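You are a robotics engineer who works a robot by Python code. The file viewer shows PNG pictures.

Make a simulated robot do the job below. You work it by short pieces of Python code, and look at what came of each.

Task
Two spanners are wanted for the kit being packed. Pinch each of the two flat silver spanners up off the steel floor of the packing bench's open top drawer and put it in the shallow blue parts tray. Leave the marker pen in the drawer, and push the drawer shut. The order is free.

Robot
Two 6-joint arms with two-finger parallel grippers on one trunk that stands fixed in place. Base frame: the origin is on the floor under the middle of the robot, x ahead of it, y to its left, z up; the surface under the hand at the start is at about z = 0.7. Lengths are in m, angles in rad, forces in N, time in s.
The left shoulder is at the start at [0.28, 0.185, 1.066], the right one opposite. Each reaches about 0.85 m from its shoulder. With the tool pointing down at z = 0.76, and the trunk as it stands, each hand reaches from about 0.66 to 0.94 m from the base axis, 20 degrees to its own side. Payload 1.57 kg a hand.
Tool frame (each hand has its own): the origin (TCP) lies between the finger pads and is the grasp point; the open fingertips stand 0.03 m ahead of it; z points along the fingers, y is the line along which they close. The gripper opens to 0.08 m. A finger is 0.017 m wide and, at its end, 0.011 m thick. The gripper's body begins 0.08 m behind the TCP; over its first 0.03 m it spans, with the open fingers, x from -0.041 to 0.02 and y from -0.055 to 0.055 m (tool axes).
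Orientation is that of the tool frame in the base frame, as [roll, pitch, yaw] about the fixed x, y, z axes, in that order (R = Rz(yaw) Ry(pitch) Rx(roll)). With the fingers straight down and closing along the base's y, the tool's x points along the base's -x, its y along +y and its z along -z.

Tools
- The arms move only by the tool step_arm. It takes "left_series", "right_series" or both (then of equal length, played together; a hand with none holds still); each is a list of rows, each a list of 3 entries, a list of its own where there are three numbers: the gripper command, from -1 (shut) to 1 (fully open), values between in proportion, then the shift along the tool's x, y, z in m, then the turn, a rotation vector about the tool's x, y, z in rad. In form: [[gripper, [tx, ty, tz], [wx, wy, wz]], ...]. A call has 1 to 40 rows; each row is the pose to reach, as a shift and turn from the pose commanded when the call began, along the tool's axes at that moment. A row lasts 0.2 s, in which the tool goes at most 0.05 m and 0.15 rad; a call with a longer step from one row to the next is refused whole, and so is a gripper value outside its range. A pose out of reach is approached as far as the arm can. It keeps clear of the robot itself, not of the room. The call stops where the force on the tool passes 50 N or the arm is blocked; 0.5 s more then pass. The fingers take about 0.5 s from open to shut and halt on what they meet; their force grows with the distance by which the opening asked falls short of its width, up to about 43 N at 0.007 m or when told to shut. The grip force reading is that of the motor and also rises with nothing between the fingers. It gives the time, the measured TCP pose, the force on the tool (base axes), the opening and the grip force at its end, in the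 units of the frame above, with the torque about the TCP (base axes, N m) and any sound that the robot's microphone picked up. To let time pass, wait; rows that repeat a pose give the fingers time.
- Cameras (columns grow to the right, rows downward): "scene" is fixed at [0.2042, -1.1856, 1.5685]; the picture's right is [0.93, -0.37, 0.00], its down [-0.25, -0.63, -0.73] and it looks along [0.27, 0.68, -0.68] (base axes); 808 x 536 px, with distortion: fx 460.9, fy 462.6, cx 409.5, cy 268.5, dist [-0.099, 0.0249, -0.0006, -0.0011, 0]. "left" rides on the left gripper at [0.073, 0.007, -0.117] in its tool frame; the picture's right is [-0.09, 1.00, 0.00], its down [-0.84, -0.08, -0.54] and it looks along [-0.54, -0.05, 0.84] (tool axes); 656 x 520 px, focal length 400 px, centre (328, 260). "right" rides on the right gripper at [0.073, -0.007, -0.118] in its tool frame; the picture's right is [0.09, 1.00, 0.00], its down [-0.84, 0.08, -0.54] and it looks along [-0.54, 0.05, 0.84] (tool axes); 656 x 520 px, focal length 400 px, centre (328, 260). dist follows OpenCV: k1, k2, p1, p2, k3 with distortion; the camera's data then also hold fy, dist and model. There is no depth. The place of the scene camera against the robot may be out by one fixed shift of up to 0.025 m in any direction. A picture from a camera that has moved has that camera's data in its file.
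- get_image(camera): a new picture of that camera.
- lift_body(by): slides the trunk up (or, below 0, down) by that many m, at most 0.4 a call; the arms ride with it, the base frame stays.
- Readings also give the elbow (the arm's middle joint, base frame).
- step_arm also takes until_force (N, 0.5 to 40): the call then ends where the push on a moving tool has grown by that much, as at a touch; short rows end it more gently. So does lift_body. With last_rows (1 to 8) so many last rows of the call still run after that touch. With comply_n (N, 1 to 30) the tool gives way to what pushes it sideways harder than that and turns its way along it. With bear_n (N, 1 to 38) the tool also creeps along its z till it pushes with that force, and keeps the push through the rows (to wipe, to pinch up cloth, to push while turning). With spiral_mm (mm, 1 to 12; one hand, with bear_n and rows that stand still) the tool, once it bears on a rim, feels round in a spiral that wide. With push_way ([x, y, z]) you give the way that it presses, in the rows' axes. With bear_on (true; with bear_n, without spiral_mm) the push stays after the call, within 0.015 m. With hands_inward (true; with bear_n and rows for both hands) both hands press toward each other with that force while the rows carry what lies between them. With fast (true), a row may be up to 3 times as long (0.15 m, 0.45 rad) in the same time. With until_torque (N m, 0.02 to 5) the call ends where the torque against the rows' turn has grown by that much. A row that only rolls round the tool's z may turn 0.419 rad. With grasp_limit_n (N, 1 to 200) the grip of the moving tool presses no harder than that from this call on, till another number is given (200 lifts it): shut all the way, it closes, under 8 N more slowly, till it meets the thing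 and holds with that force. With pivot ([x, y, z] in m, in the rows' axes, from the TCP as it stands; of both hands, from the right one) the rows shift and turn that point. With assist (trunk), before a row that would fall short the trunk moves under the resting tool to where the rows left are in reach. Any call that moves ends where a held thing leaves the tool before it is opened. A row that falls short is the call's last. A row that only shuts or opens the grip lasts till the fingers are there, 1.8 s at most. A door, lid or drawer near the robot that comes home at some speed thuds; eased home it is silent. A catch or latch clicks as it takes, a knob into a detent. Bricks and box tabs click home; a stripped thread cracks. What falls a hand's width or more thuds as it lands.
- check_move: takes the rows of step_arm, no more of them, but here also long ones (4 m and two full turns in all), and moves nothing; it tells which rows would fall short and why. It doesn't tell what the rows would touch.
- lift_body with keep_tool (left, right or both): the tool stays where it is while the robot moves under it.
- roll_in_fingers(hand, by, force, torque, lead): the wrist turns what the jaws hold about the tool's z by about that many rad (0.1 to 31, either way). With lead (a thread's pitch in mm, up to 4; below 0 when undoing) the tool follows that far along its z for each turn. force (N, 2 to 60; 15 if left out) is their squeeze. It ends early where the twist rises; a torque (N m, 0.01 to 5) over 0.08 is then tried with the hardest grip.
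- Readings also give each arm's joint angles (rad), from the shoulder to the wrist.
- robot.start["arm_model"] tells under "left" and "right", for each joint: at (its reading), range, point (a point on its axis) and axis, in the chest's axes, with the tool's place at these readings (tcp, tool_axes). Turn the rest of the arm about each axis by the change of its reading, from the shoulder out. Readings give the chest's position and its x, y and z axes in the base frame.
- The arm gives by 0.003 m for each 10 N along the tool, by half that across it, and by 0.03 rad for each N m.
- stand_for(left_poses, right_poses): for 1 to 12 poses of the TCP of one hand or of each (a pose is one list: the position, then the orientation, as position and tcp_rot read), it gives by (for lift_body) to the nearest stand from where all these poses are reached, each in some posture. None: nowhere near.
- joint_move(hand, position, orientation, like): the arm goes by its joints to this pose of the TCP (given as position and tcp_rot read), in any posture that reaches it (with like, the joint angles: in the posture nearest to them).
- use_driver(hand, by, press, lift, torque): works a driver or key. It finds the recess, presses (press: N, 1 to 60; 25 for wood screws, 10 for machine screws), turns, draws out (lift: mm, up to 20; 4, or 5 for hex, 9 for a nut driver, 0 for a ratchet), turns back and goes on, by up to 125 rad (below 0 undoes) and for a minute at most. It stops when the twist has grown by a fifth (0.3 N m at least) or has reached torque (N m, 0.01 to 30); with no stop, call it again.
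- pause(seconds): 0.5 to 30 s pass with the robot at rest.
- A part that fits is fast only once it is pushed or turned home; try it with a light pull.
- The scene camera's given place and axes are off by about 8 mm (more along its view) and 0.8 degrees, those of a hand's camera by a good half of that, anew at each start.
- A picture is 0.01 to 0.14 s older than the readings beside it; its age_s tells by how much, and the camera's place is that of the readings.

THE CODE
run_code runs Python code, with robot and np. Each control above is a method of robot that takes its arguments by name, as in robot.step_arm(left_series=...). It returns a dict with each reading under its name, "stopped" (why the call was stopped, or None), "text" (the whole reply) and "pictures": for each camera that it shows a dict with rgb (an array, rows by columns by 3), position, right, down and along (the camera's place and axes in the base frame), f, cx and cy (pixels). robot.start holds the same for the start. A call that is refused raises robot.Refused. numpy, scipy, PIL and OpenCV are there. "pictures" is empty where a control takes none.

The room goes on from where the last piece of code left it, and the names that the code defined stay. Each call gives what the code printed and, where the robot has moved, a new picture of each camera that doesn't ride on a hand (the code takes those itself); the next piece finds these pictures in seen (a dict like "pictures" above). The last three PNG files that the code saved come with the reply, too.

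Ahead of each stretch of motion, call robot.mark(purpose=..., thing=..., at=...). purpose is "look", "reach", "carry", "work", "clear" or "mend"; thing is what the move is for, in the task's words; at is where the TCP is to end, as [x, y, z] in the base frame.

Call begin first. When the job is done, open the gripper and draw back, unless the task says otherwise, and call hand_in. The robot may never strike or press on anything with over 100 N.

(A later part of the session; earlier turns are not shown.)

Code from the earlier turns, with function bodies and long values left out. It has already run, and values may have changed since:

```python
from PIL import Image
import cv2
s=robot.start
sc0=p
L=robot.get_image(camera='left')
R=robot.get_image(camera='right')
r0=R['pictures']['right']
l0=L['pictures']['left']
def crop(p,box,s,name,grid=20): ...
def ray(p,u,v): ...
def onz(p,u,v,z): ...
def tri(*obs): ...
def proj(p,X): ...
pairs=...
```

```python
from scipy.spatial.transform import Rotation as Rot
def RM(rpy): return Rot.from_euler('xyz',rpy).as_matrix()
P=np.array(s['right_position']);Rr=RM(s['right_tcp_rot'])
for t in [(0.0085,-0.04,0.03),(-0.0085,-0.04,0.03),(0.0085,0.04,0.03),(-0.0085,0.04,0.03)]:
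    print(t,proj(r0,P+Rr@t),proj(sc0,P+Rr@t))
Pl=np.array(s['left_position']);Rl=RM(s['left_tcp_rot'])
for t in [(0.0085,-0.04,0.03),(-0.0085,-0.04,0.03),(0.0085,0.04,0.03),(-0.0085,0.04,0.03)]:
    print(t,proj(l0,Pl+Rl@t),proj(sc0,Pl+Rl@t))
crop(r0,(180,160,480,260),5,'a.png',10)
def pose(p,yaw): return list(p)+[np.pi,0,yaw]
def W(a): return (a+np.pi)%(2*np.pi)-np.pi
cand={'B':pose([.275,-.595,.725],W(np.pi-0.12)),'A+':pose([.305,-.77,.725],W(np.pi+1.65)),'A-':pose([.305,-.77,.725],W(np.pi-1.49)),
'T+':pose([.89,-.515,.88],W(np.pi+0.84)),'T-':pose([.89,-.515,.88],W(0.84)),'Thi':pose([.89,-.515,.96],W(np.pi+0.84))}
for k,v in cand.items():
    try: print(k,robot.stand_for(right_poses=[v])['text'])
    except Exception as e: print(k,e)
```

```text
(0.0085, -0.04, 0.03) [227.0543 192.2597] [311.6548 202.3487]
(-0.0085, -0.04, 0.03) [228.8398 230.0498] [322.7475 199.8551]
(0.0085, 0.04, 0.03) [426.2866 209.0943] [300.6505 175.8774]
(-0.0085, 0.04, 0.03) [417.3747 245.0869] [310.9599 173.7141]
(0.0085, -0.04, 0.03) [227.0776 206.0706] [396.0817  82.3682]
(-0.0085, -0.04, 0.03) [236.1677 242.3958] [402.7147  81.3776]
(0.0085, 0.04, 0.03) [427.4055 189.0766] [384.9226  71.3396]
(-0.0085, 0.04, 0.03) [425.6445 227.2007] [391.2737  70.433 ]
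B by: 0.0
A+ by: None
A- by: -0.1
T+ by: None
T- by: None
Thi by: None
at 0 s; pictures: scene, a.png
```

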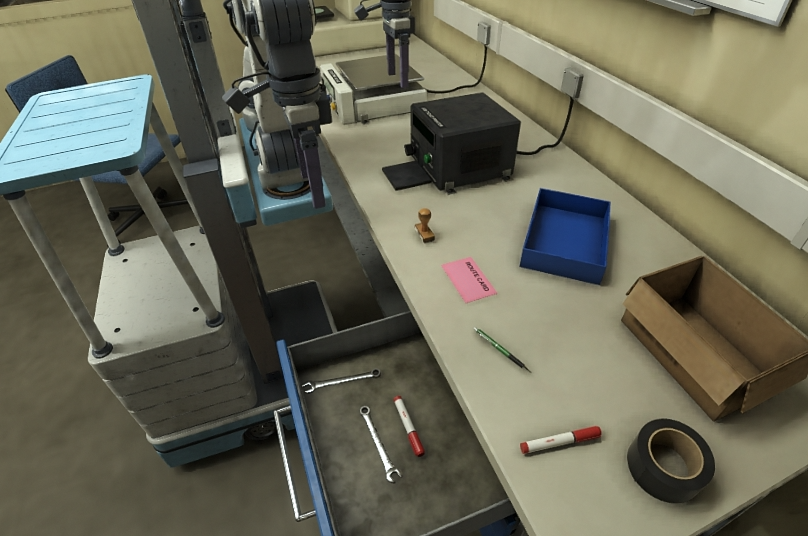

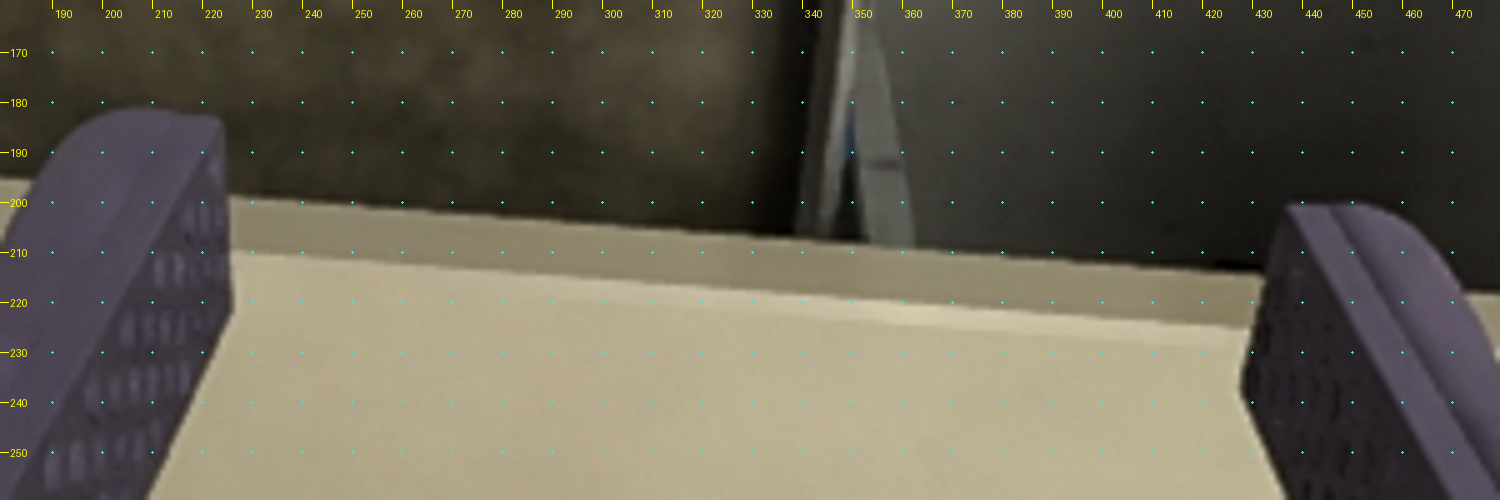

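```python
from scipy.spatial.transform import Slerp
R0=np.diag([-1.,1,-1])
def Rdown(dyaw): return Rot.from_euler('z',dyaw).as_matrix()@R0
cur={'p':np.array(s['right_position']),'R':RM(s['right_tcp_rot'])}
def upd(r):
    cur['p']=np.array(r['right_position']);cur['R']=RM(r['right_tcp_rot']);return r
def rows(poses):
    return [[float(g),(cur['R'].T@(np.array(p)-cur['p'])).tolist(),Rot.from_matrix(cur['R'].T@Rm).as_rotvec().tolist()] for p,Rm,g in poses]
def G(w): return float(np.clip(w/0.04-1,-1,1))
tc=[onz(sc0,*uv,0.899) for uv in [(523,247.5),(539.5,187.5),(610,201),(605.5,265.5)]]
print(np.array(tc))
ta=(tc[1]-tc[0]+tc[2]-tc[3]);print(np.linalg.norm(ta)/2);ta/=np.linalg.norm(ta);tb=np.array([ta[1],-ta[0],0]);print(ta,tb,(tc[3]-tc[0])@tb,np.arctan2(ta[1],ta[0]))
tyaw=np.arctan2(ta[1],ta[0])
def traypose(a,b,ztip,tilt,flip):
    Rm=Rot.from_rotvec(-ta*tilt).as_matrix()@Rdown(tyaw-(np.pi if flip else 0))
    tip=tc[0]+a*ta+b*tb;tip[2]=ztip
    return tip-Rm[:,2]*0.03,Rm
print(traypose(.12,.06,.85,.3,0))
def chk(poses):
    t=robot.check_move(right_series=rows(poses))['text'];return t
print('B',chk([([.275,-.595,.72],Rdown(-.12),0)]))
print('A',chk([([.305,-.77,.9],Rdown(-1.49),0),([.305,-.77,.72],Rdown(-1.49),0)]))
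for b,tl in [(.06,10),(.06,15),(.06,20),(.105,20),(.105,25),(.105,30)]:
    for flip in (0,1):
        p1,R1=traypose(.115,b,.94,np.radians(tl),flip);p2,R2=traypose(.115,b,.85,np.radians(tl),flip)
        w=p2-R2[:,2]*.225-np.array([.28,-.185,1.066])
        print(b,tl,flip,round(np.linalg.norm(w),3),chk([(p1,R1,0),(p2,R2,0)]))
```

```text
[[ 0.7334 -0.5533  0.899 ]
 [ 0.9074 -0.3601  0.899 ]
 [ 1.0463 -0.4795  0.899 ]
 [ 0.8712 -0.6727  0.899 ]]
0.26037204527370045
[0.6703 0.7421 0.    ] [ 0.7421 -0.6703  0.    ] 0.18224125077351366 0.8362049130283825
(array([ 0.8518, -0.4985,  0.8787]), array([[-0.6703, -0.709 ,  0.2193],
       [-0.7421,  0.6403, -0.1981],
       [-0.    , -0.2955, -0.9553]]))
B every row is in reach
A every row is in reach
0.06 10 0 0.618 right hand would fall short: row 1 (row 1: the arm is stretched; short by 0.006 m and 0.0 rad; another posture of the arm reaches the last pose; with assist the robot looks for a place from which the rows are in reach)
0.06 10 1 0.618 right hand would fall short: row 1 (row 1: the arm is stretched; short by 0.009 m and 0.035 rad; another posture of the arm reaches the last pose; with assist the robot looks for a place from which the rows are in reach)
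0.06 15 0 0.596 every row is in reach
0.06 15 1 0.596 every row is in reach
0.06 20 0 0.575 every row is in reach
0.06 20 1 0.575 every row is in reach
0.105 20 0 0.619 right hand would fall short: row 1 (row 1: the arm is stretched; short by 0.006 m and 0.0 rad; another posture of the arm reaches the last pose; with assist the robot looks for a place from which the rows are in reach)
0.105 20 1 0.619 right hand would fall short: row 1 (row 1: the arm is stretched; short by 0.008 m and 0.035 rad; another posture of the arm reaches the last pose; with assist the robot looks for a place from which the rows are in reach)
0.105 25 0 0.599 every row is in reach
0.105 25 1 0.599 every row is in reach
0.105 30 0 0.579 every row is in reach
0.105 30 1 0.579 every row is in reach
at 0 s; pictures: scene
```

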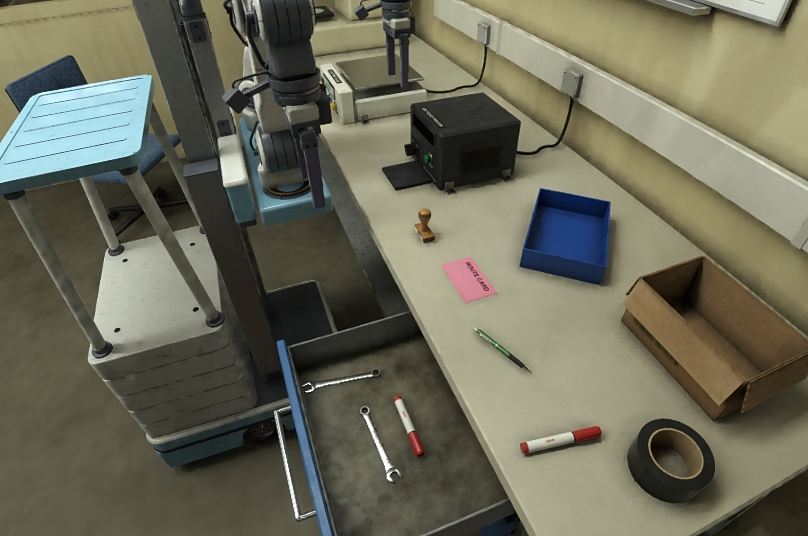

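```python
from scipy.interpolate import PchipInterpolator
def ease(n,ramp=0.28):
    t=np.linspace(0,1,401);v=np.minimum(1,np.minimum(t,1-t)/ramp);v=np.sin(v*np.pi/2)
    c=np.concatenate([[0],np.cumsum((v[1:]+v[:-1])/2)]);c/=c[-1]
    return np.interp(np.arange(1,n+1)/n,t,c)
def sample(f,vmax=0.042,wmax=0.125,nmin=3):
    # f(u)->(p,R,g); time by the larger of shift and turn
    us=np.linspace(0,1,301);ps=[f(u) for u in us]
    d=[max(np.linalg.norm(b[0]-a[0])/vmax,Rot.from_matrix(a[1].T@b[1]).magnitude()/wmax)+1e-9 for a,b in zip(ps,ps[1:])]
    c=np.concatenate([[0],np.cumsum(d)]);T=c[-1]
    n=max(nmin,int(np.ceil(T)))
    while True:
        e=ease(n,min(0.5,3/n))
        if np.max(np.diff(np.concatenate([[0],e])))*T<=1.0: break
        n+=1
    return [f(u) for u in np.interp(e*T,c,us)]
def sm(u,a=0,b=1):
    x=np.clip((u-a)/(b-a),0,1);return x*x*(3-2*x)
def line(p1,R1,g0,g1,**k):
    p0=cur['p'].copy();sl=Slerp([0,1],Rot.from_matrix([cur['R'],R1]));p1=np.array(p1,float)
    return sample(lambda u:(p0+(p1-p0)*u,sl(np.clip(u,0,1)).as_matrix(),g0+(g1-g0)*u),**k)
def go(poses,**k):
    r=upd(robot.step_arm(right_series=rows(poses),**k))
    print(len(poses),'rows;',' | '.join(l for l in r['text'].split('\n') if not l.startswith(('left','chest axes','trunk'))))
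    return r
def pic(name,scale=2):
    q=robot.get_image(camera='right')['pictures']['right']
    Image.fromarray(q['rgb']).resize((656*scale,520*scale),Image.BICUBIC).save(name);return q
robot.mark(purpose='reach',thing='first flat silver spanner',at=[.274,-.595,.725])
r=go(line([.274,-.594,.79],Rdown(-.12),1,G(.042)))
r1=pic('a.png')
```

```text
13 rows; clock: 3.2 | right_position: [0.2737, -0.5938, 0.7893] | right_tcp_rot: [3.137, 0.001, 3.021] | right_ft_force: [0.3, 0.3, 0.0] | right_wrist_torque: [0.0, -0.02, -0.01] | right_grip_width: 0.0418 | right_grasp_force: 0.1 | right_joint angles: [1.585, 0.803, 0.0, 1.929, 0.002, 0.415, -1.468] | right_elbow: [0.2748, -0.4456, 1.2684] | right joints allow a turn about the tool's z of: [4.363, -1.571] | chest position: [0.2801, -0.0003, 1.0662]
at 3 s; pictures: scene, a.png
```

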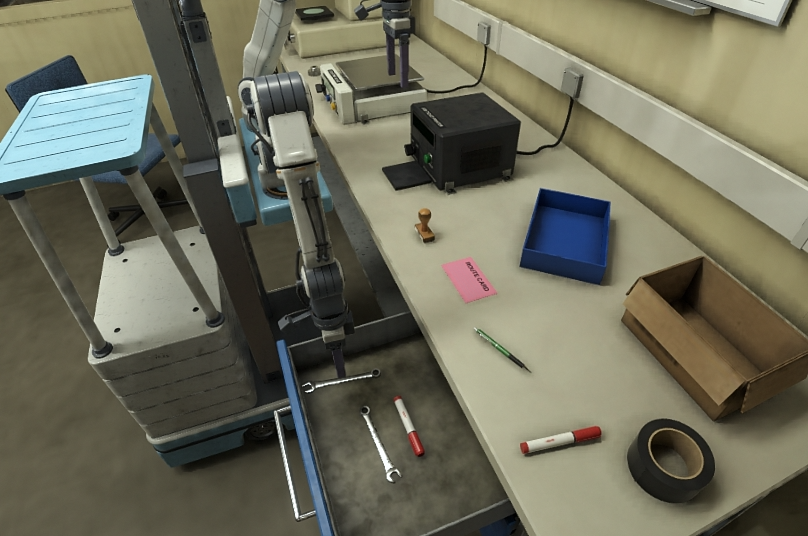

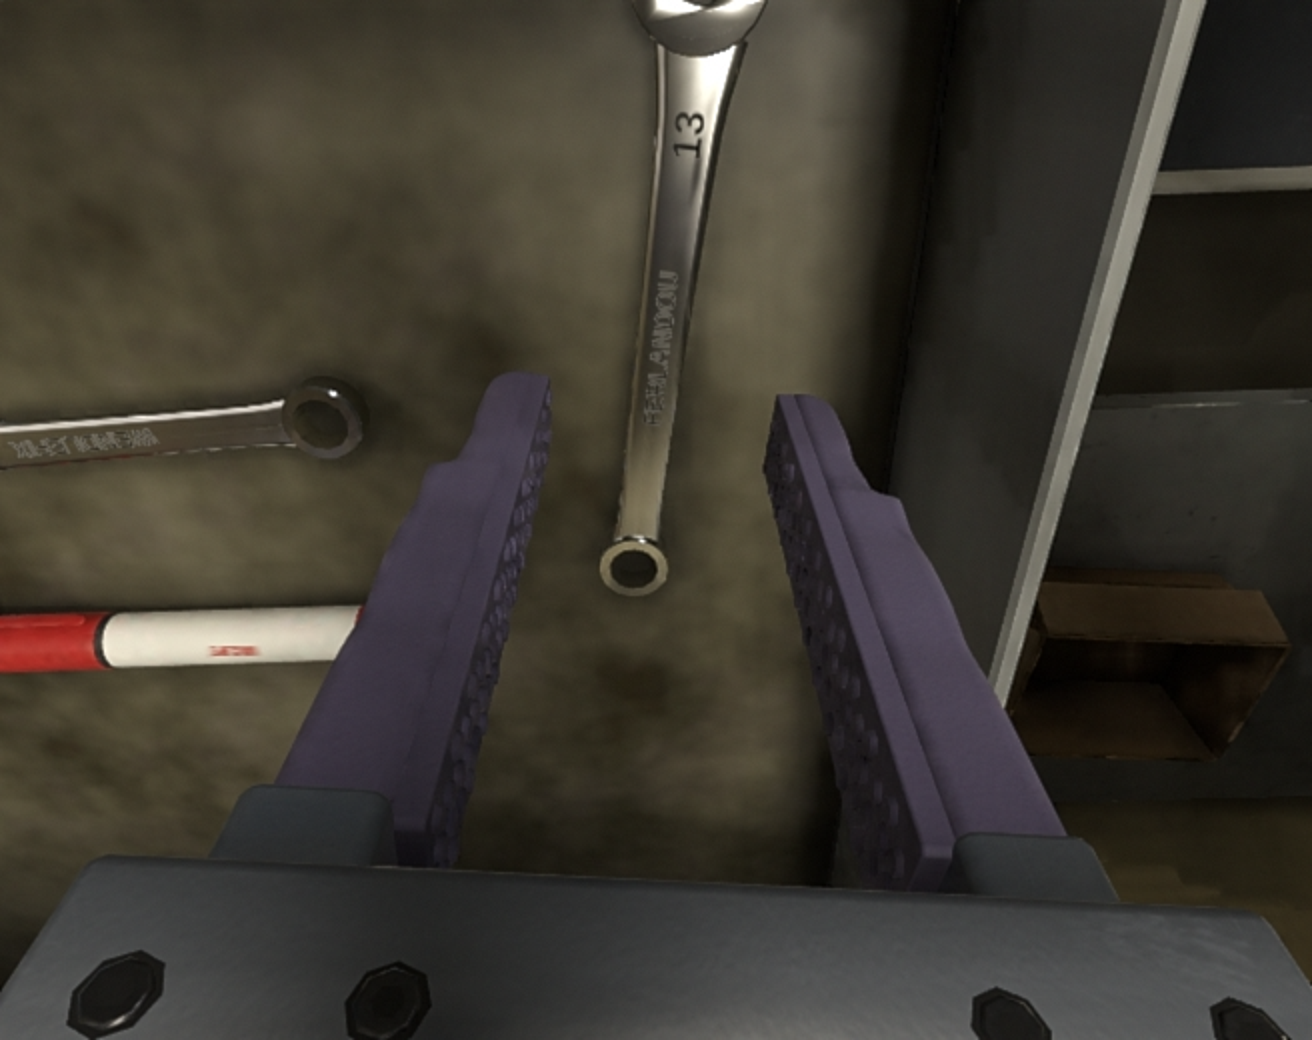

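```python
from scipy.optimize import least_squares
sc1=seen['scene']
T0=(np.array(s['right_position']),RM(s['right_tcp_rot']));T1=(cur['p'].copy(),cur['R'].copy())
print(tri((r0,240.3,61.3),(r1,160.8,211)),tri((r0,297.4,105.6),(r1,316.5,283.5)),tri((r0,181,110.8),(r1,49.5,320)))
def corr(p,x):
    A=np.array([p['right'],p['down'],p['along']]).T
    U,_,Vt=np.linalg.svd(A);A=U@Vt
    B=A@Rot.from_rotvec(x[3:6]).as_matrix();q=dict(p)
    q['position']=np.array(p['position'])+A@x[:3];q['right'],q['down'],q['along']=B.T
    return q
cams={'s':(sc0,'s'),'r0':(r0,'r'),'r1':(r1,'r')}
pts={k:{'s':a,'r0':b} for k,(a,b) in pairs.items() if k not in('trayc','stamp','mk2','jawA1','jawA2','pen_end')}
pts['card2']['r0']=(360.5,327.5);pts['card3']['r0']=(275.8,322.3);pts['card4']['r0']=(277,281.5)
pts['ringA']['r1']=(160.8,211);pts['ringB']['r1']=(316.5,283.5);pts['pen_cap']['r1']=(50.5,320)
pts['tb0']={'s':(519.3,266),'r0':(309.7,365.5)};pts['tb3']={'s':(599.5,284),'r0':(239.5,413.5)};pts['tt0']={'s':(523,247.5),'r0':(309.6,392)}
pts['n13']={'r0':(315.5,11),'r1':(344,67)}
fing=[('r0',T0,.08,(1,-1),(224,183.5)),('r0',T0,.08,(-1,-1),(226.3,222)),('r0',T0,.08,(1,1),(437,200.5)),('r0',T0,.08,(-1,1),(427.7,237.5)),
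('r1',T1,.0418,(1,-1),(274.5,187.7)),('r1',T1,.0418,(1,1),(388.5,196.8)),('r1',T1,.0418,(-1,1),(381.3,234))]
known=[('s',T0[0]+T0[1]@[0,-.047,.03],(319,207)),('s',Pl+Rl@[0,-.047,.03],(403.5,87)),('s',Pl+Rl@[0,.042,.03],(391.5,74.5))]
def ba():
    names=list(pts);X0=[tri(*[(cams[c][0],*uv) for c,uv in pts[k].items()])[0] for k in names]
    def res(x):
        C={c:corr(p,x[:6] if t=='s' else x[6:12]) for c,(p,t) in cams.items()};X=dict(zip(names,x[14:].reshape(-1,3)))
        o=[x[:3]/.015,x[3:6]/.012,x[6:9]/.004,x[9:12]/.007,[x[12]/.003]]
        for k in names:
            for c,uv in pts[k].items(): o.append((proj(C[c],X[k])-uv)/0.8)
        for c,T,w,(a,b),uv in fing: o.append((proj(C[c],T[0]+T[1]@[a*.0085,b*(w/2+x[12]),.03])-uv)/1.5)
        for c,Xk,uv in known: o.append((proj(C[c],Xk)-uv)/1.5)
        for k in ('card1','card2','card3','card4','tb0','tb3'): o.append([(X[k][2]-x[13])/.001])
        return np.concatenate(o)
    f=least_squares(res,np.concatenate([np.zeros(13),[.845],np.ravel(X0)]),loss='soft_l1',x_scale=.01)
    print(f.cost,f.x[:6],f.x[6:12],f.x[12:14]);X=dict(zip(names,f.x[14:].reshape(-1,3)))
    for k in X: print(k,X[k])
    return f.x,X
xx,X=ba()
c1=corr(r1,xx[6:12]);cs=corr(sc0,xx[:6])
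z=X['n13'][2]
for uv in [(328,22),(372,24),(324,100),(355,102),(319,170),(343.5,172),(311,250),(331,252),(349,4)]: print(uv,onz(c1,*uv,z))
print(onz(cs,302,385.5,z),onz(cs,304.5,391,z),onz(cs,380,371.5,z))
```

```text
(array([ 0.2915, -0.6837,  0.7153]), [np.float64(0.00019332383971585712), np.float64(0.0001933238397158097)]) (array([ 0.3418, -0.6033,  0.7151]), [np.float64(0.0002667144314108825), np.float64(0.00026671443141085743)]) (array([ 0.3636, -0.7706,  0.7175]), [np.float64(0.0003336273096675015), np.float64(0.00033362730966759454)])
18.982255481854022 [ 0.0073 -0.0006  0.0016  0.0072 -0.0149  0.0023] [-0.0005  0.0021  0.0034 -0.0012 -0.0028  0.0017] [0.0015 0.8629]
ringA [ 0.2959 -0.6854  0.7123]
ringB [ 0.3469 -0.6045  0.7116]
pen_cap [ 0.3676 -0.7724  0.7154]
card1 [ 0.5519 -0.4874  0.8628]
card2 [ 0.6272 -0.486   0.8628]
card3 [ 0.6277 -0.6142  0.863 ]
card4 [ 0.5519 -0.614   0.8629]
greenpen [ 0.5367 -0.6834  0.8674]
tb0 [ 0.7167 -0.5577  0.8628]
tb3 [ 0.8515 -0.6757  0.8628]
tt0 [ 0.7185 -0.5555  0.9143]
n13 [ 0.2284 -0.5871  0.7163]
(328, 22) [ 0.2115 -0.5936  0.7163]
(372, 24) [ 0.2128 -0.5756  0.7163]
(324, 100) [ 0.2416 -0.5962  0.7163]
(355, 102) [ 0.2429 -0.5823  0.7163]
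(319, 170) [ 0.2743 -0.5998  0.7163]
(343.5, 172) [ 0.2757 -0.5877  0.7163]
(311, 250) [ 0.3204 -0.6062  0.7163]
(331, 252) [ 0.3221 -0.5951  0.7163]
(349, 4) [ 0.2056 -0.585   0.7163]
[ 0.1871 -0.5828  0.7163] [ 0.1893 -0.5984  0.7163] [ 0.3563 -0.6102  0.7163]
at 3 s; pictures: none, as the robot has not moved
```

```python
def descend(xy,Rm,zslow,zend,g0,g1,fine=0.0015):
    p0=cur['p'].copy();sl=Slerp([0,1],Rot.from_matrix([cur['R'],Rm]))
    n=int(np.ceil((p0[2]-zslow)/0.0048));out=[]
    for i in range(1,n+1):
        u=i/n;e=sm(u,0,.85);out.append((np.r_[p0[:2]+(np.array(xy)-p0[:2])*e,p0[2]+(zslow-p0[2])*u],sl(e).as_matrix(),g1))
    z=zslow
    while z>zend: z-=fine;out.append((np.r_[xy,z],Rm,g1))
    return out
RB=Rdown(-.146)
robot.mark(purpose='reach',thing='first flat silver spanner',at=[.266,-.5925,.738])
r=go(descend([.266,-.5925],RB,.75,.72,G(.042),G(.034)),until_force=2.5)
r2=pic('a.png');T2=(cur['p'].copy(),cur['R'].copy())
```

```text
30 rows; clock: 8.7 | right_position: [0.2659, -0.5942, 0.7305] | right_tcp_rot: [-3.141, -0.002, 2.999] | right_ft_force: [-0.2, 1.1, 0.5] | right_wrist_torque: [0.05, 0.02, 0.0] | right_grip_width: 0.0343 | right_grasp_force: 0.0 | right_joint angles: [1.604, 0.965, 0.0, 1.881, -0.005, 0.293, -1.457] | right_elbow: [0.2716, -0.4725, 1.2256] | right joints allow a turn about the tool's z of: [4.363, -1.571] | chest position: [0.2801, -0.0003, 1.0662] | stopped in row 25 (right hand): the force on the tool changed by as much as was asked; the commanded pose now lies on the row's line, as far along as the tool got
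at 9 s; pictures: scene, a.png
```

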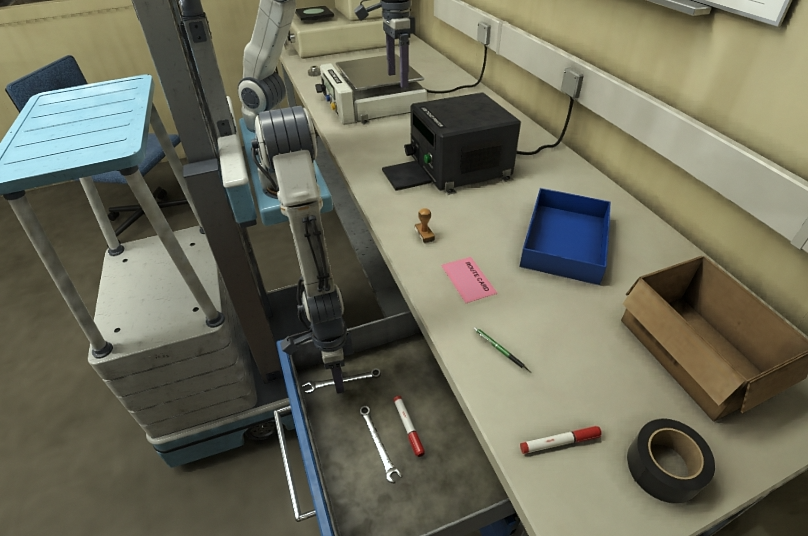

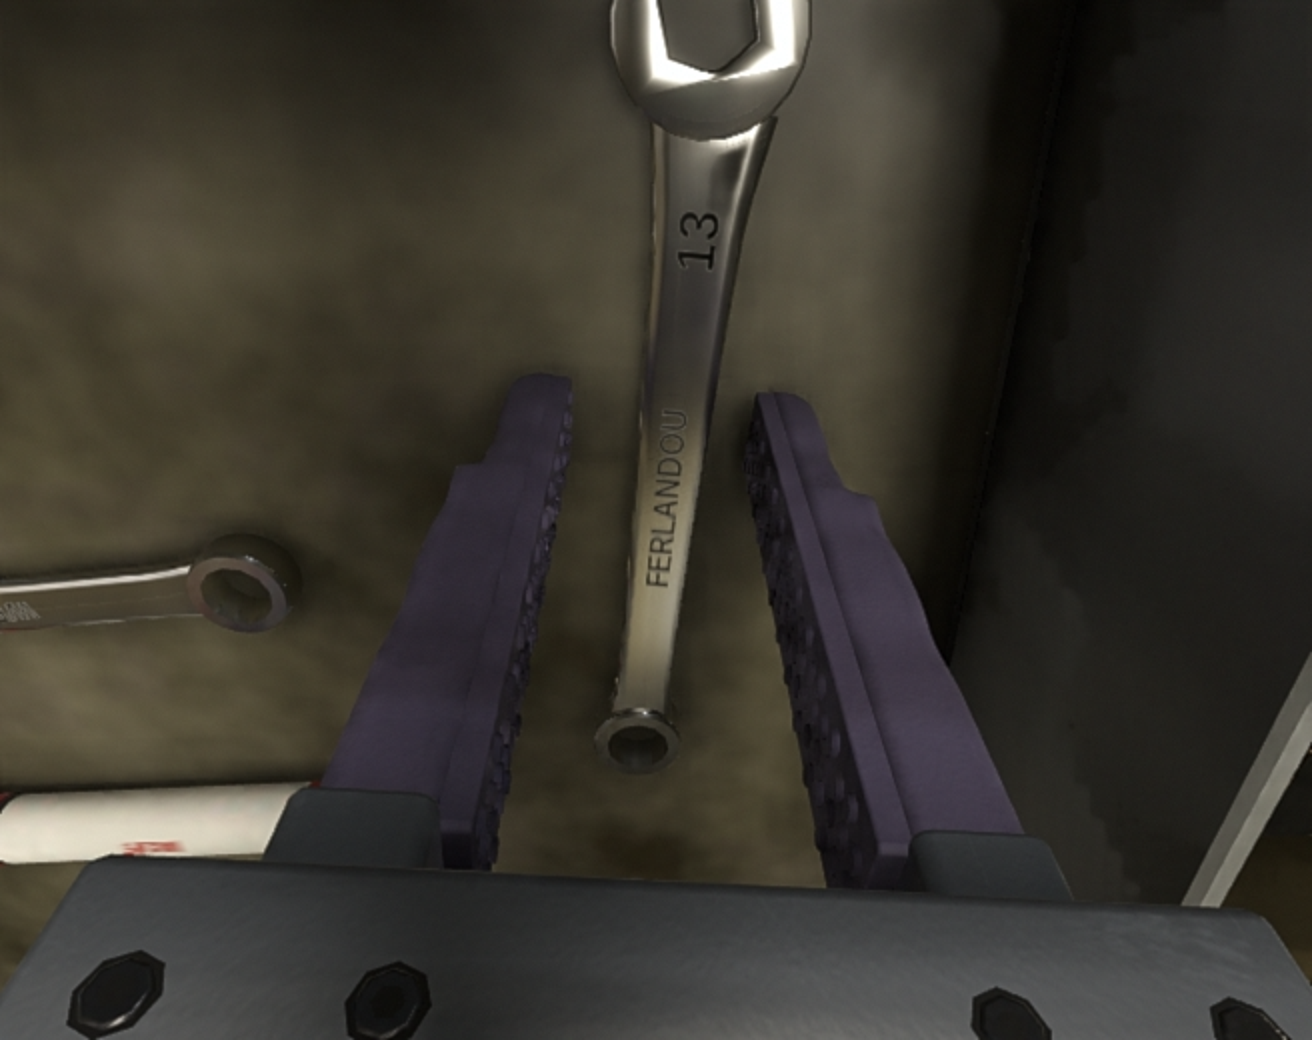

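```python
def raw(rw,**k):
    r=upd(robot.step_arm(right_series=rw,**k))
    print(' | '.join(l for l in r['text'].split('\n') if not l.startswith(('left','chest axes','trunk'))));return r
robot.mark(purpose='reach',thing='first flat silver spanner',at=[.266,-.5925,.7305])
r=raw([[-1,[0,0.001,0],[0,0,0]],[-1,[0,0.001,0],[0,0,0]]],grasp_limit_n=35)
r3=pic('a.png')
```

```text
clock: 9.9 | right_position: [0.2654, -0.5933, 0.7311] | right_tcp_rot: [-3.14, -0.002, 2.997] | right_ft_force: [0.8, 0.6, 0.4] | right_wrist_torque: [-0.03, 0.02, -0.02] | right_grip_width: 0.013 | right_grasp_force: 27.8 | right_joint angles: [1.604, 0.962, 0.0, 1.888, -0.009, 0.288, -1.452] | right_elbow: [0.2716, -0.4725, 1.2256] | right joints allow a turn about the tool's z of: [4.363, -1.571] | chest position: [0.2801, -0.0003, 1.0662]
at 10 s; pictures: scene, a.png
```

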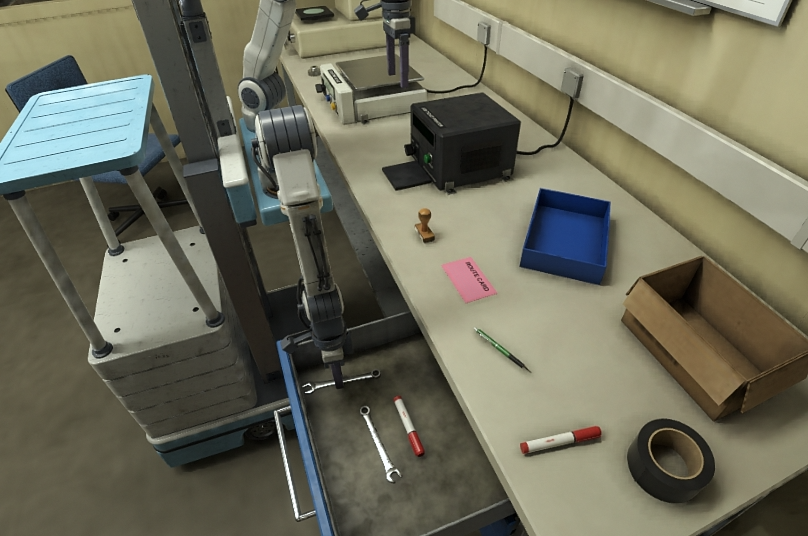

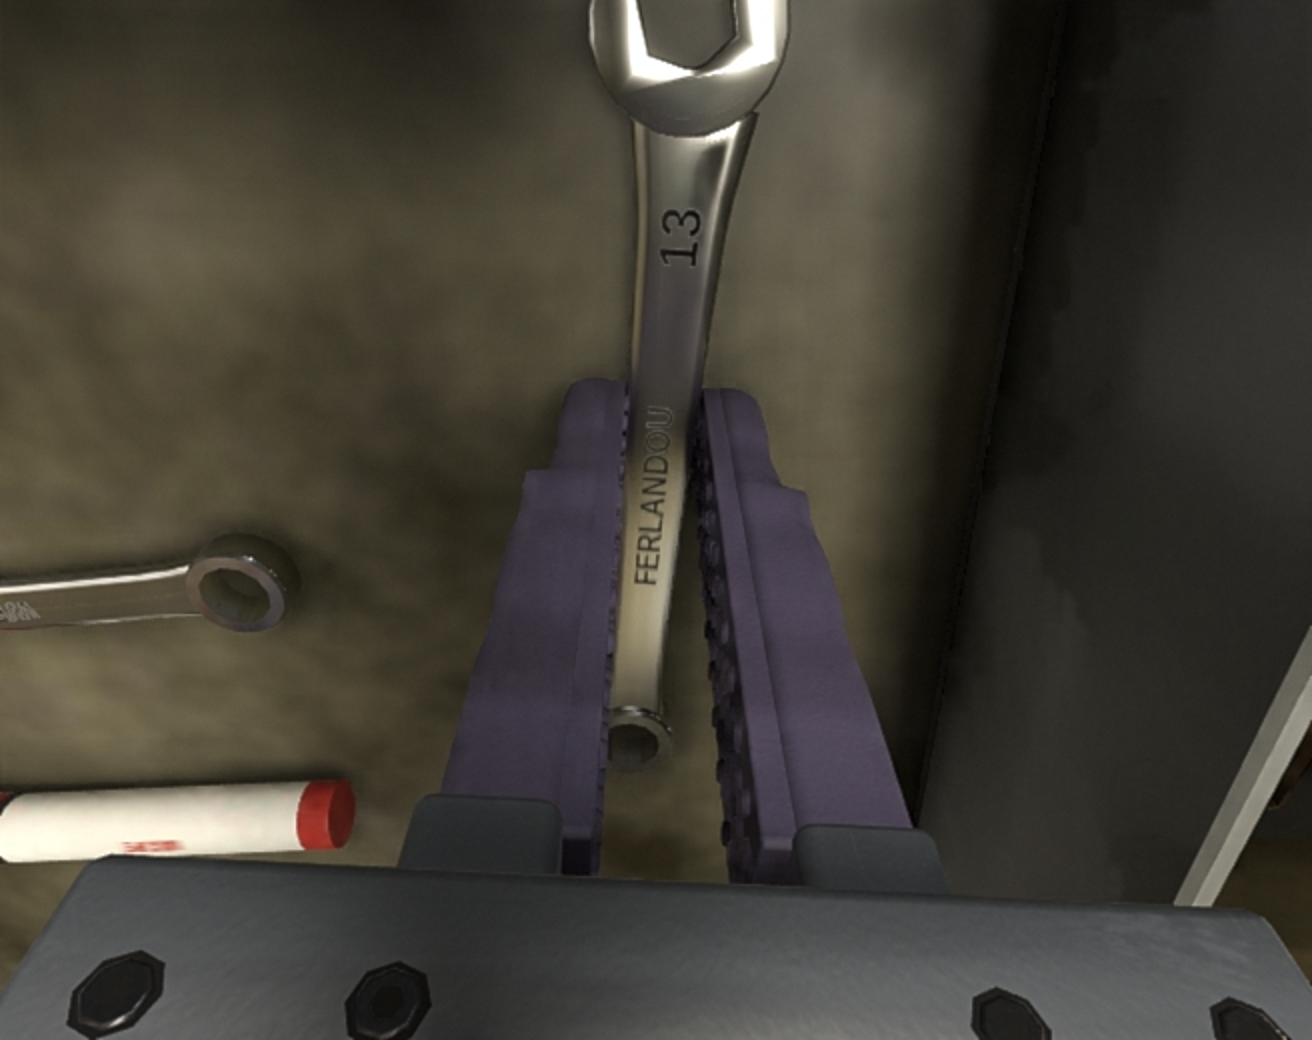

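```python
cams['r2']=(r2,'r')
pts['ringA']['r2']=(118,296.3);pts['ringB']['r2']=(318.8,372);pts['n13']['r2']=(348.7,120)
fing+=[('r2',T2,.0343,(1,-1),(284.8,188.5)),('r2',T2,.0343,(1,1),(378.3,196))]
xx,X=ba()
cs=corr(sc0,xx[:6]);zb=xx[13];zt=X['tt0'][2]
tc=[onz(cs,*uv,zt) for uv in [(523,247.5),(539.5,187.5),(610,201),(605.5,265.5)]];print(np.array(tc))
ta=(tc[1]-tc[0]+tc[2]-tc[3]);ta/=np.linalg.norm(ta);tb=np.array([ta[1],-ta[0],0]);tyaw=np.arctan2(ta[1],ta[0]);print(tyaw)
from math import comb
def bez(Ps,u):
    n=len(Ps)-1;return sum(comb(n,i)*u**i*(1-u)**(n-i)*np.array(P,float) for i,P in enumerate(Ps))
def curve(Ps,R1,gf,ra=0,rb=1,**k):
    Ps=[cur['p'].copy()]+list(Ps);sl=Slerp([0,1],Rot.from_matrix([cur['R'],R1]))
    return sample(lambda u:(bez(Ps,u),sl(sm(u,ra,rb)).as_matrix(),gf(u) if callable(gf) else gf),**k)
pT,RT=traypose(.115,.105,.955,np.radians(21),0)
p0=cur['p']
path=curve([[p0[0],p0[1],.93],[p0[0]-.02,p0[1],1.08],[.55,-.57,1.06],pT+[-.06,0,.05],pT],RT,-1,.12,.95,vmax=.04)
for p,Rm,g in path:
    tip=p+Rm[:,2]*.03;print(tip,tip-Rm[:,0]*.095)
print(chk(path))
crop(seen['scene'],(280,300,440,440),6,'a.png',10)
print(proj(cs,cur['p']+cur['R']@[0,-.014,.03]))
```

```text
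23.549024889742363 [ 0.0074 -0.0005  0.001   0.007  -0.0147  0.0019] [-0.0006  0.0019  0.0039 -0.0017 -0.002   0.0024] [0.0012 0.8619]
ringA [ 0.2961 -0.6858  0.711 ]
ringB [ 0.3476 -0.604   0.7104]
pen_cap [ 0.368  -0.7724  0.7146]
card1 [ 0.5526 -0.4869  0.8619]
card2 [ 0.6281 -0.4855  0.8619]
card3 [ 0.6285 -0.6138  0.8621]
card4 [ 0.5526 -0.6137  0.862 ]
greenpen [ 0.5374 -0.6831  0.8664]
tb0 [ 0.7177 -0.5573  0.8619]
tb3 [ 0.8527 -0.6754  0.8619]
tt0 [ 0.7194 -0.5552  0.9135]
n13 [ 0.2302 -0.5861  0.7018]
[[ 0.7199 -0.5547  0.9135]
 [ 0.8895 -0.3626  0.9135]
 [ 1.0242 -0.4811  0.9135]
 [ 0.8539 -0.6725  0.9135]]
0.845409062576682
[ 0.2653 -0.5933  0.7113] [ 0.3593 -0.607   0.7111]
[ 0.2652 -0.5933  0.739 ] [ 0.3592 -0.607   0.7388]
[ 0.2657 -0.5932  0.7768] [ 0.3597 -0.6069  0.7766]
[ 0.2682 -0.5929  0.8164] [ 0.3622 -0.6066  0.8162]
[ 0.2746 -0.5924  0.8555] [ 0.3688 -0.6049  0.8555]
[ 0.2875 -0.5915  0.893 ] [ 0.382  -0.6007  0.8936]
[ 0.3085 -0.59    0.9266] [ 0.4034 -0.5939  0.9281]
[ 0.3374 -0.5879  0.9539] [ 0.4323 -0.5849  0.9563]
[ 0.3717 -0.5854  0.9743] [ 0.466  -0.5746  0.9775]
[ 0.4091 -0.5824  0.9886] [ 0.5022 -0.564   0.9924]
[ 0.4479 -0.5791  0.9983] [ 0.5393 -0.5533  1.0025]
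[ 0.4875 -0.5756  1.0045] [ 0.5766 -0.5429  1.0088]
[ 0.5275 -0.572   1.008 ] [ 0.6139 -0.5328  1.0122]
[ 0.5675 -0.5682  1.0094] [ 0.651  -0.523   1.0134]
[ 0.6076 -0.5642  1.0091] [ 0.6879 -0.5137  1.0126]
[ 0.6475 -0.5602  1.0071] [ 0.7246 -0.5047  1.0101]
[ 0.6874 -0.5561  1.0037] [ 0.7611 -0.4963  1.0061]
[ 0.727  -0.5519  0.9988] [ 0.7975 -0.4883  1.0005]
[ 0.7663 -0.5478  0.9923] [ 0.8338 -0.4809  0.9934]
[ 0.8052 -0.5438  0.9838] [ 0.8701 -0.4744  0.9842]
[ 0.8414 -0.5403  0.9726] [ 0.9047 -0.4694  0.9727]
[ 0.8664 -0.5386  0.9608] [ 0.9295 -0.4675  0.9608]
[ 0.8747 -0.5384  0.955 ] [ 0.9378 -0.4673  0.955 ]
every row is in reach
[339.5751 387.2713]
at 10 s; pictures: scene, a.png
```

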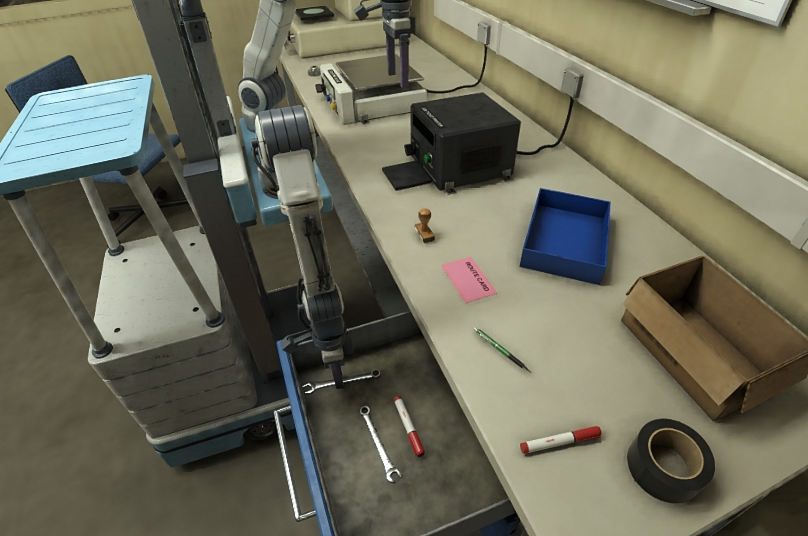

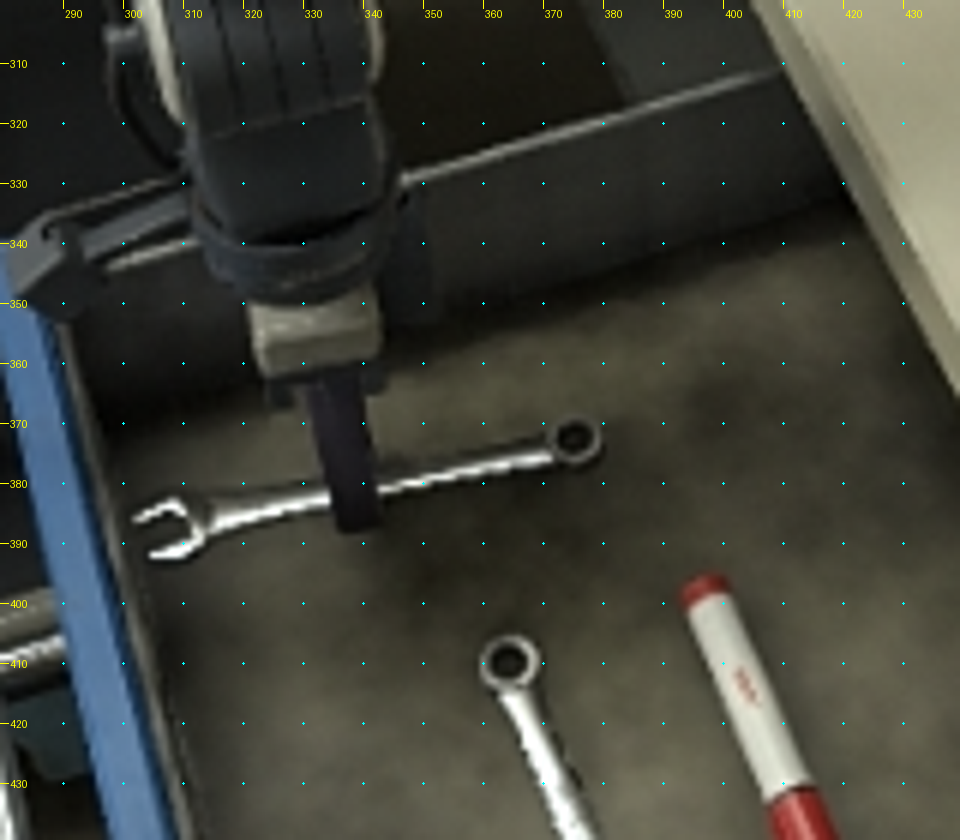

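```python
pT,RT=traypose(.118,.105,.94,np.radians(21),0)
path=curve([[p0[0]+.012,p0[1],.93],[p0[0]-.02,p0[1],1.08],[.58,-.57,1.06],pT+[-.03,0,.08],pT],RT,-1,.12,.92,vmax=.04)
c=chk(path);print(c)
if c.startswith('every'):
    robot.mark(purpose='carry',thing='first flat silver spanner',at=traypose(.118,.105,.868,np.radians(21),0)[0].tolist())
    r=go(path)
    r4=pic('a.png');T4=(cur['p'].copy(),cur['R'].copy())
```

```text
every row is in reach
23 rows; clock: 15.3 | right_position: [0.8689, -0.5269, 0.9681] | right_tcp_rot: [-2.773, -0.005, -2.297] | right_ft_force: [-0.1, 0.9, -0.3] | right_wrist_torque: [0.01, 0.0, -0.02] | right_grip_width: 0.013 | right_grasp_force: 28.3 | right_joint angles: [0.499, 1.094, 0.0, 0.623, -0.099, 1.068, -1.312] | right_elbow: [0.5514, -0.3314, 1.1834] | right joints allow a turn about the tool's z of: [4.189, -1.571] | chest position: [0.2801, -0.0003, 1.0662]
at 15 s; pictures: scene, a.png
```

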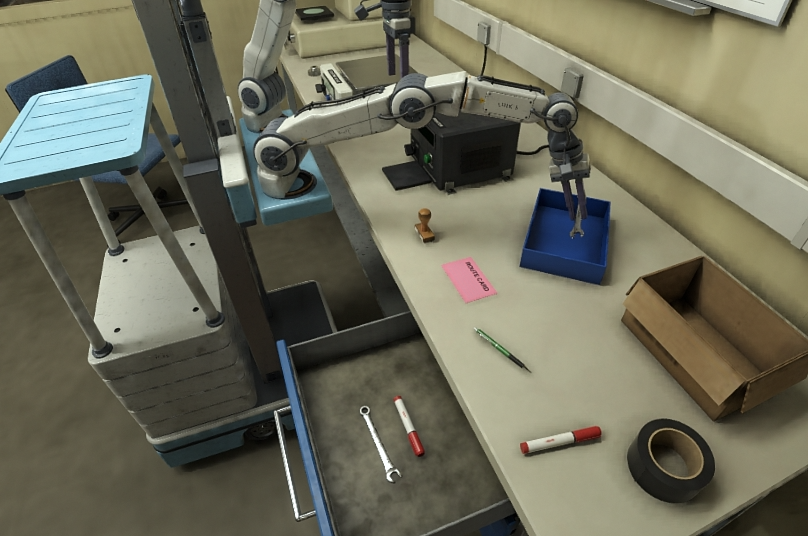

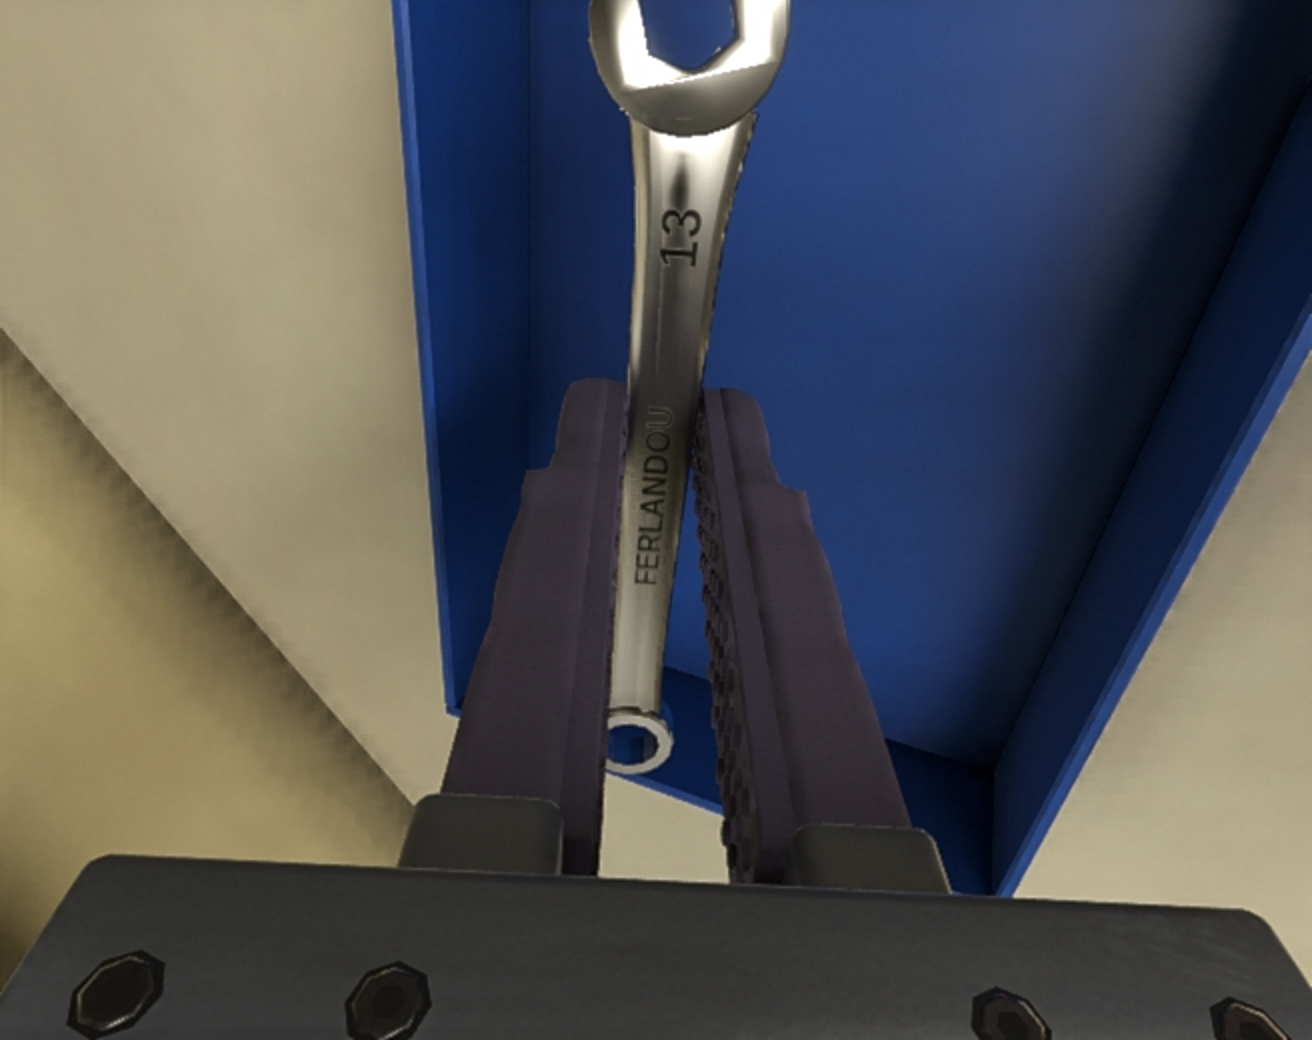

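```python
cams['r4']=(r4,'r')
pts['tt2']={'s':(610,201),'r4':(223,355.7)}
pts['tf1']={'s':(536.8,204.5),'r4':(496.5,385)}
known.append(('s',np.array([0.2654,-0.5933,0.7311])+RB@[0,-.014,.03],(339,387.6)))
xx,X=ba()
cs=corr(sc0,xx[:6]);c4=corr(r4,xx[6:12]);zt=X['tt0'][2]
tc2=[onz(cs,*uv,zt) for uv in [(523,247.5),(539.5,187.5),(610,201),(605.5,265.5)]];print(np.array(tc2))
tip=cur['p']+cur['R'][:,2]*.03;print(tip,(tip-tc2[0])@ta,(tip-tc2[0])@tb)
```

```text
23.643462966693193 [ 0.0075 -0.0004  0.0014  0.0071 -0.0147  0.0018] [-0.0006  0.002   0.004  -0.0017 -0.0019  0.0022] [0.0012 0.8619]
ringA [ 0.2961 -0.6858  0.711 ]
ringB [ 0.3477 -0.604   0.7104]
pen_cap [ 0.368  -0.7724  0.7146]
card1 [ 0.5527 -0.4868  0.8619]
card2 [ 0.6281 -0.4854  0.8619]
card3 [ 0.6285 -0.6137  0.8621]
card4 [ 0.5526 -0.6136  0.8619]
greenpen [ 0.5374 -0.6831  0.8664]
tb0 [ 0.7177 -0.5572  0.8619]
tb3 [ 0.8527 -0.6753  0.8619]
tt0 [ 0.7194 -0.5551  0.9135]
n13 [ 0.2302 -0.5861  0.7018]
tt2 [ 1.0254 -0.4799  0.9124]
tf1 [ 0.8849 -0.371   0.8668]
[[ 0.7199 -0.5547  0.9135]
 [ 0.8895 -0.3625  0.9135]
 [ 1.0242 -0.481   0.9135]
 [ 0.8539 -0.6723  0.9135]]
[ 0.8769 -0.5342  0.9401] 0.1194968473970164 0.1039109428426746
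at 15 s; pictures: none, as the robot has not moved
```

```python
robot.mark(purpose='carry',thing='first flat silver spanner',at=[float(cur['p'][0]),float(cur['p'][1]),.899])
r=go(descend(cur['p'][:2].copy(),RT,.91,.884,-1,-1),until_force=2.5)
r5=pic('a.png')
```

```text
31 rows; clock: 20.6 | right_position: [0.868, -0.5279, 0.8986] | right_tcp_rot: [-2.778, 0.004, -2.297] | right_ft_force: [-0.2, 0.8, 0.4] | right_wrist_torque: [-0.02, 0.01, 0.01] | right_grip_width: 0.013 | right_grasp_force: 27.9 | right_joint angles: [0.501, 1.152, 0.0, 0.74, -0.099, 0.895, -1.297] | right_elbow: [0.5559, -0.3339, 1.1633] | right joints allow a turn about the tool's z of: [4.189, -1.571] | chest position: [0.2801, -0.0003, 1.0662] | stopped in row 24 (right hand): the force on the tool changed by as much as was asked; the commanded pose now lies on the row's line, as far along as the tool got
at 21 s; pictures: scene, a.png
```

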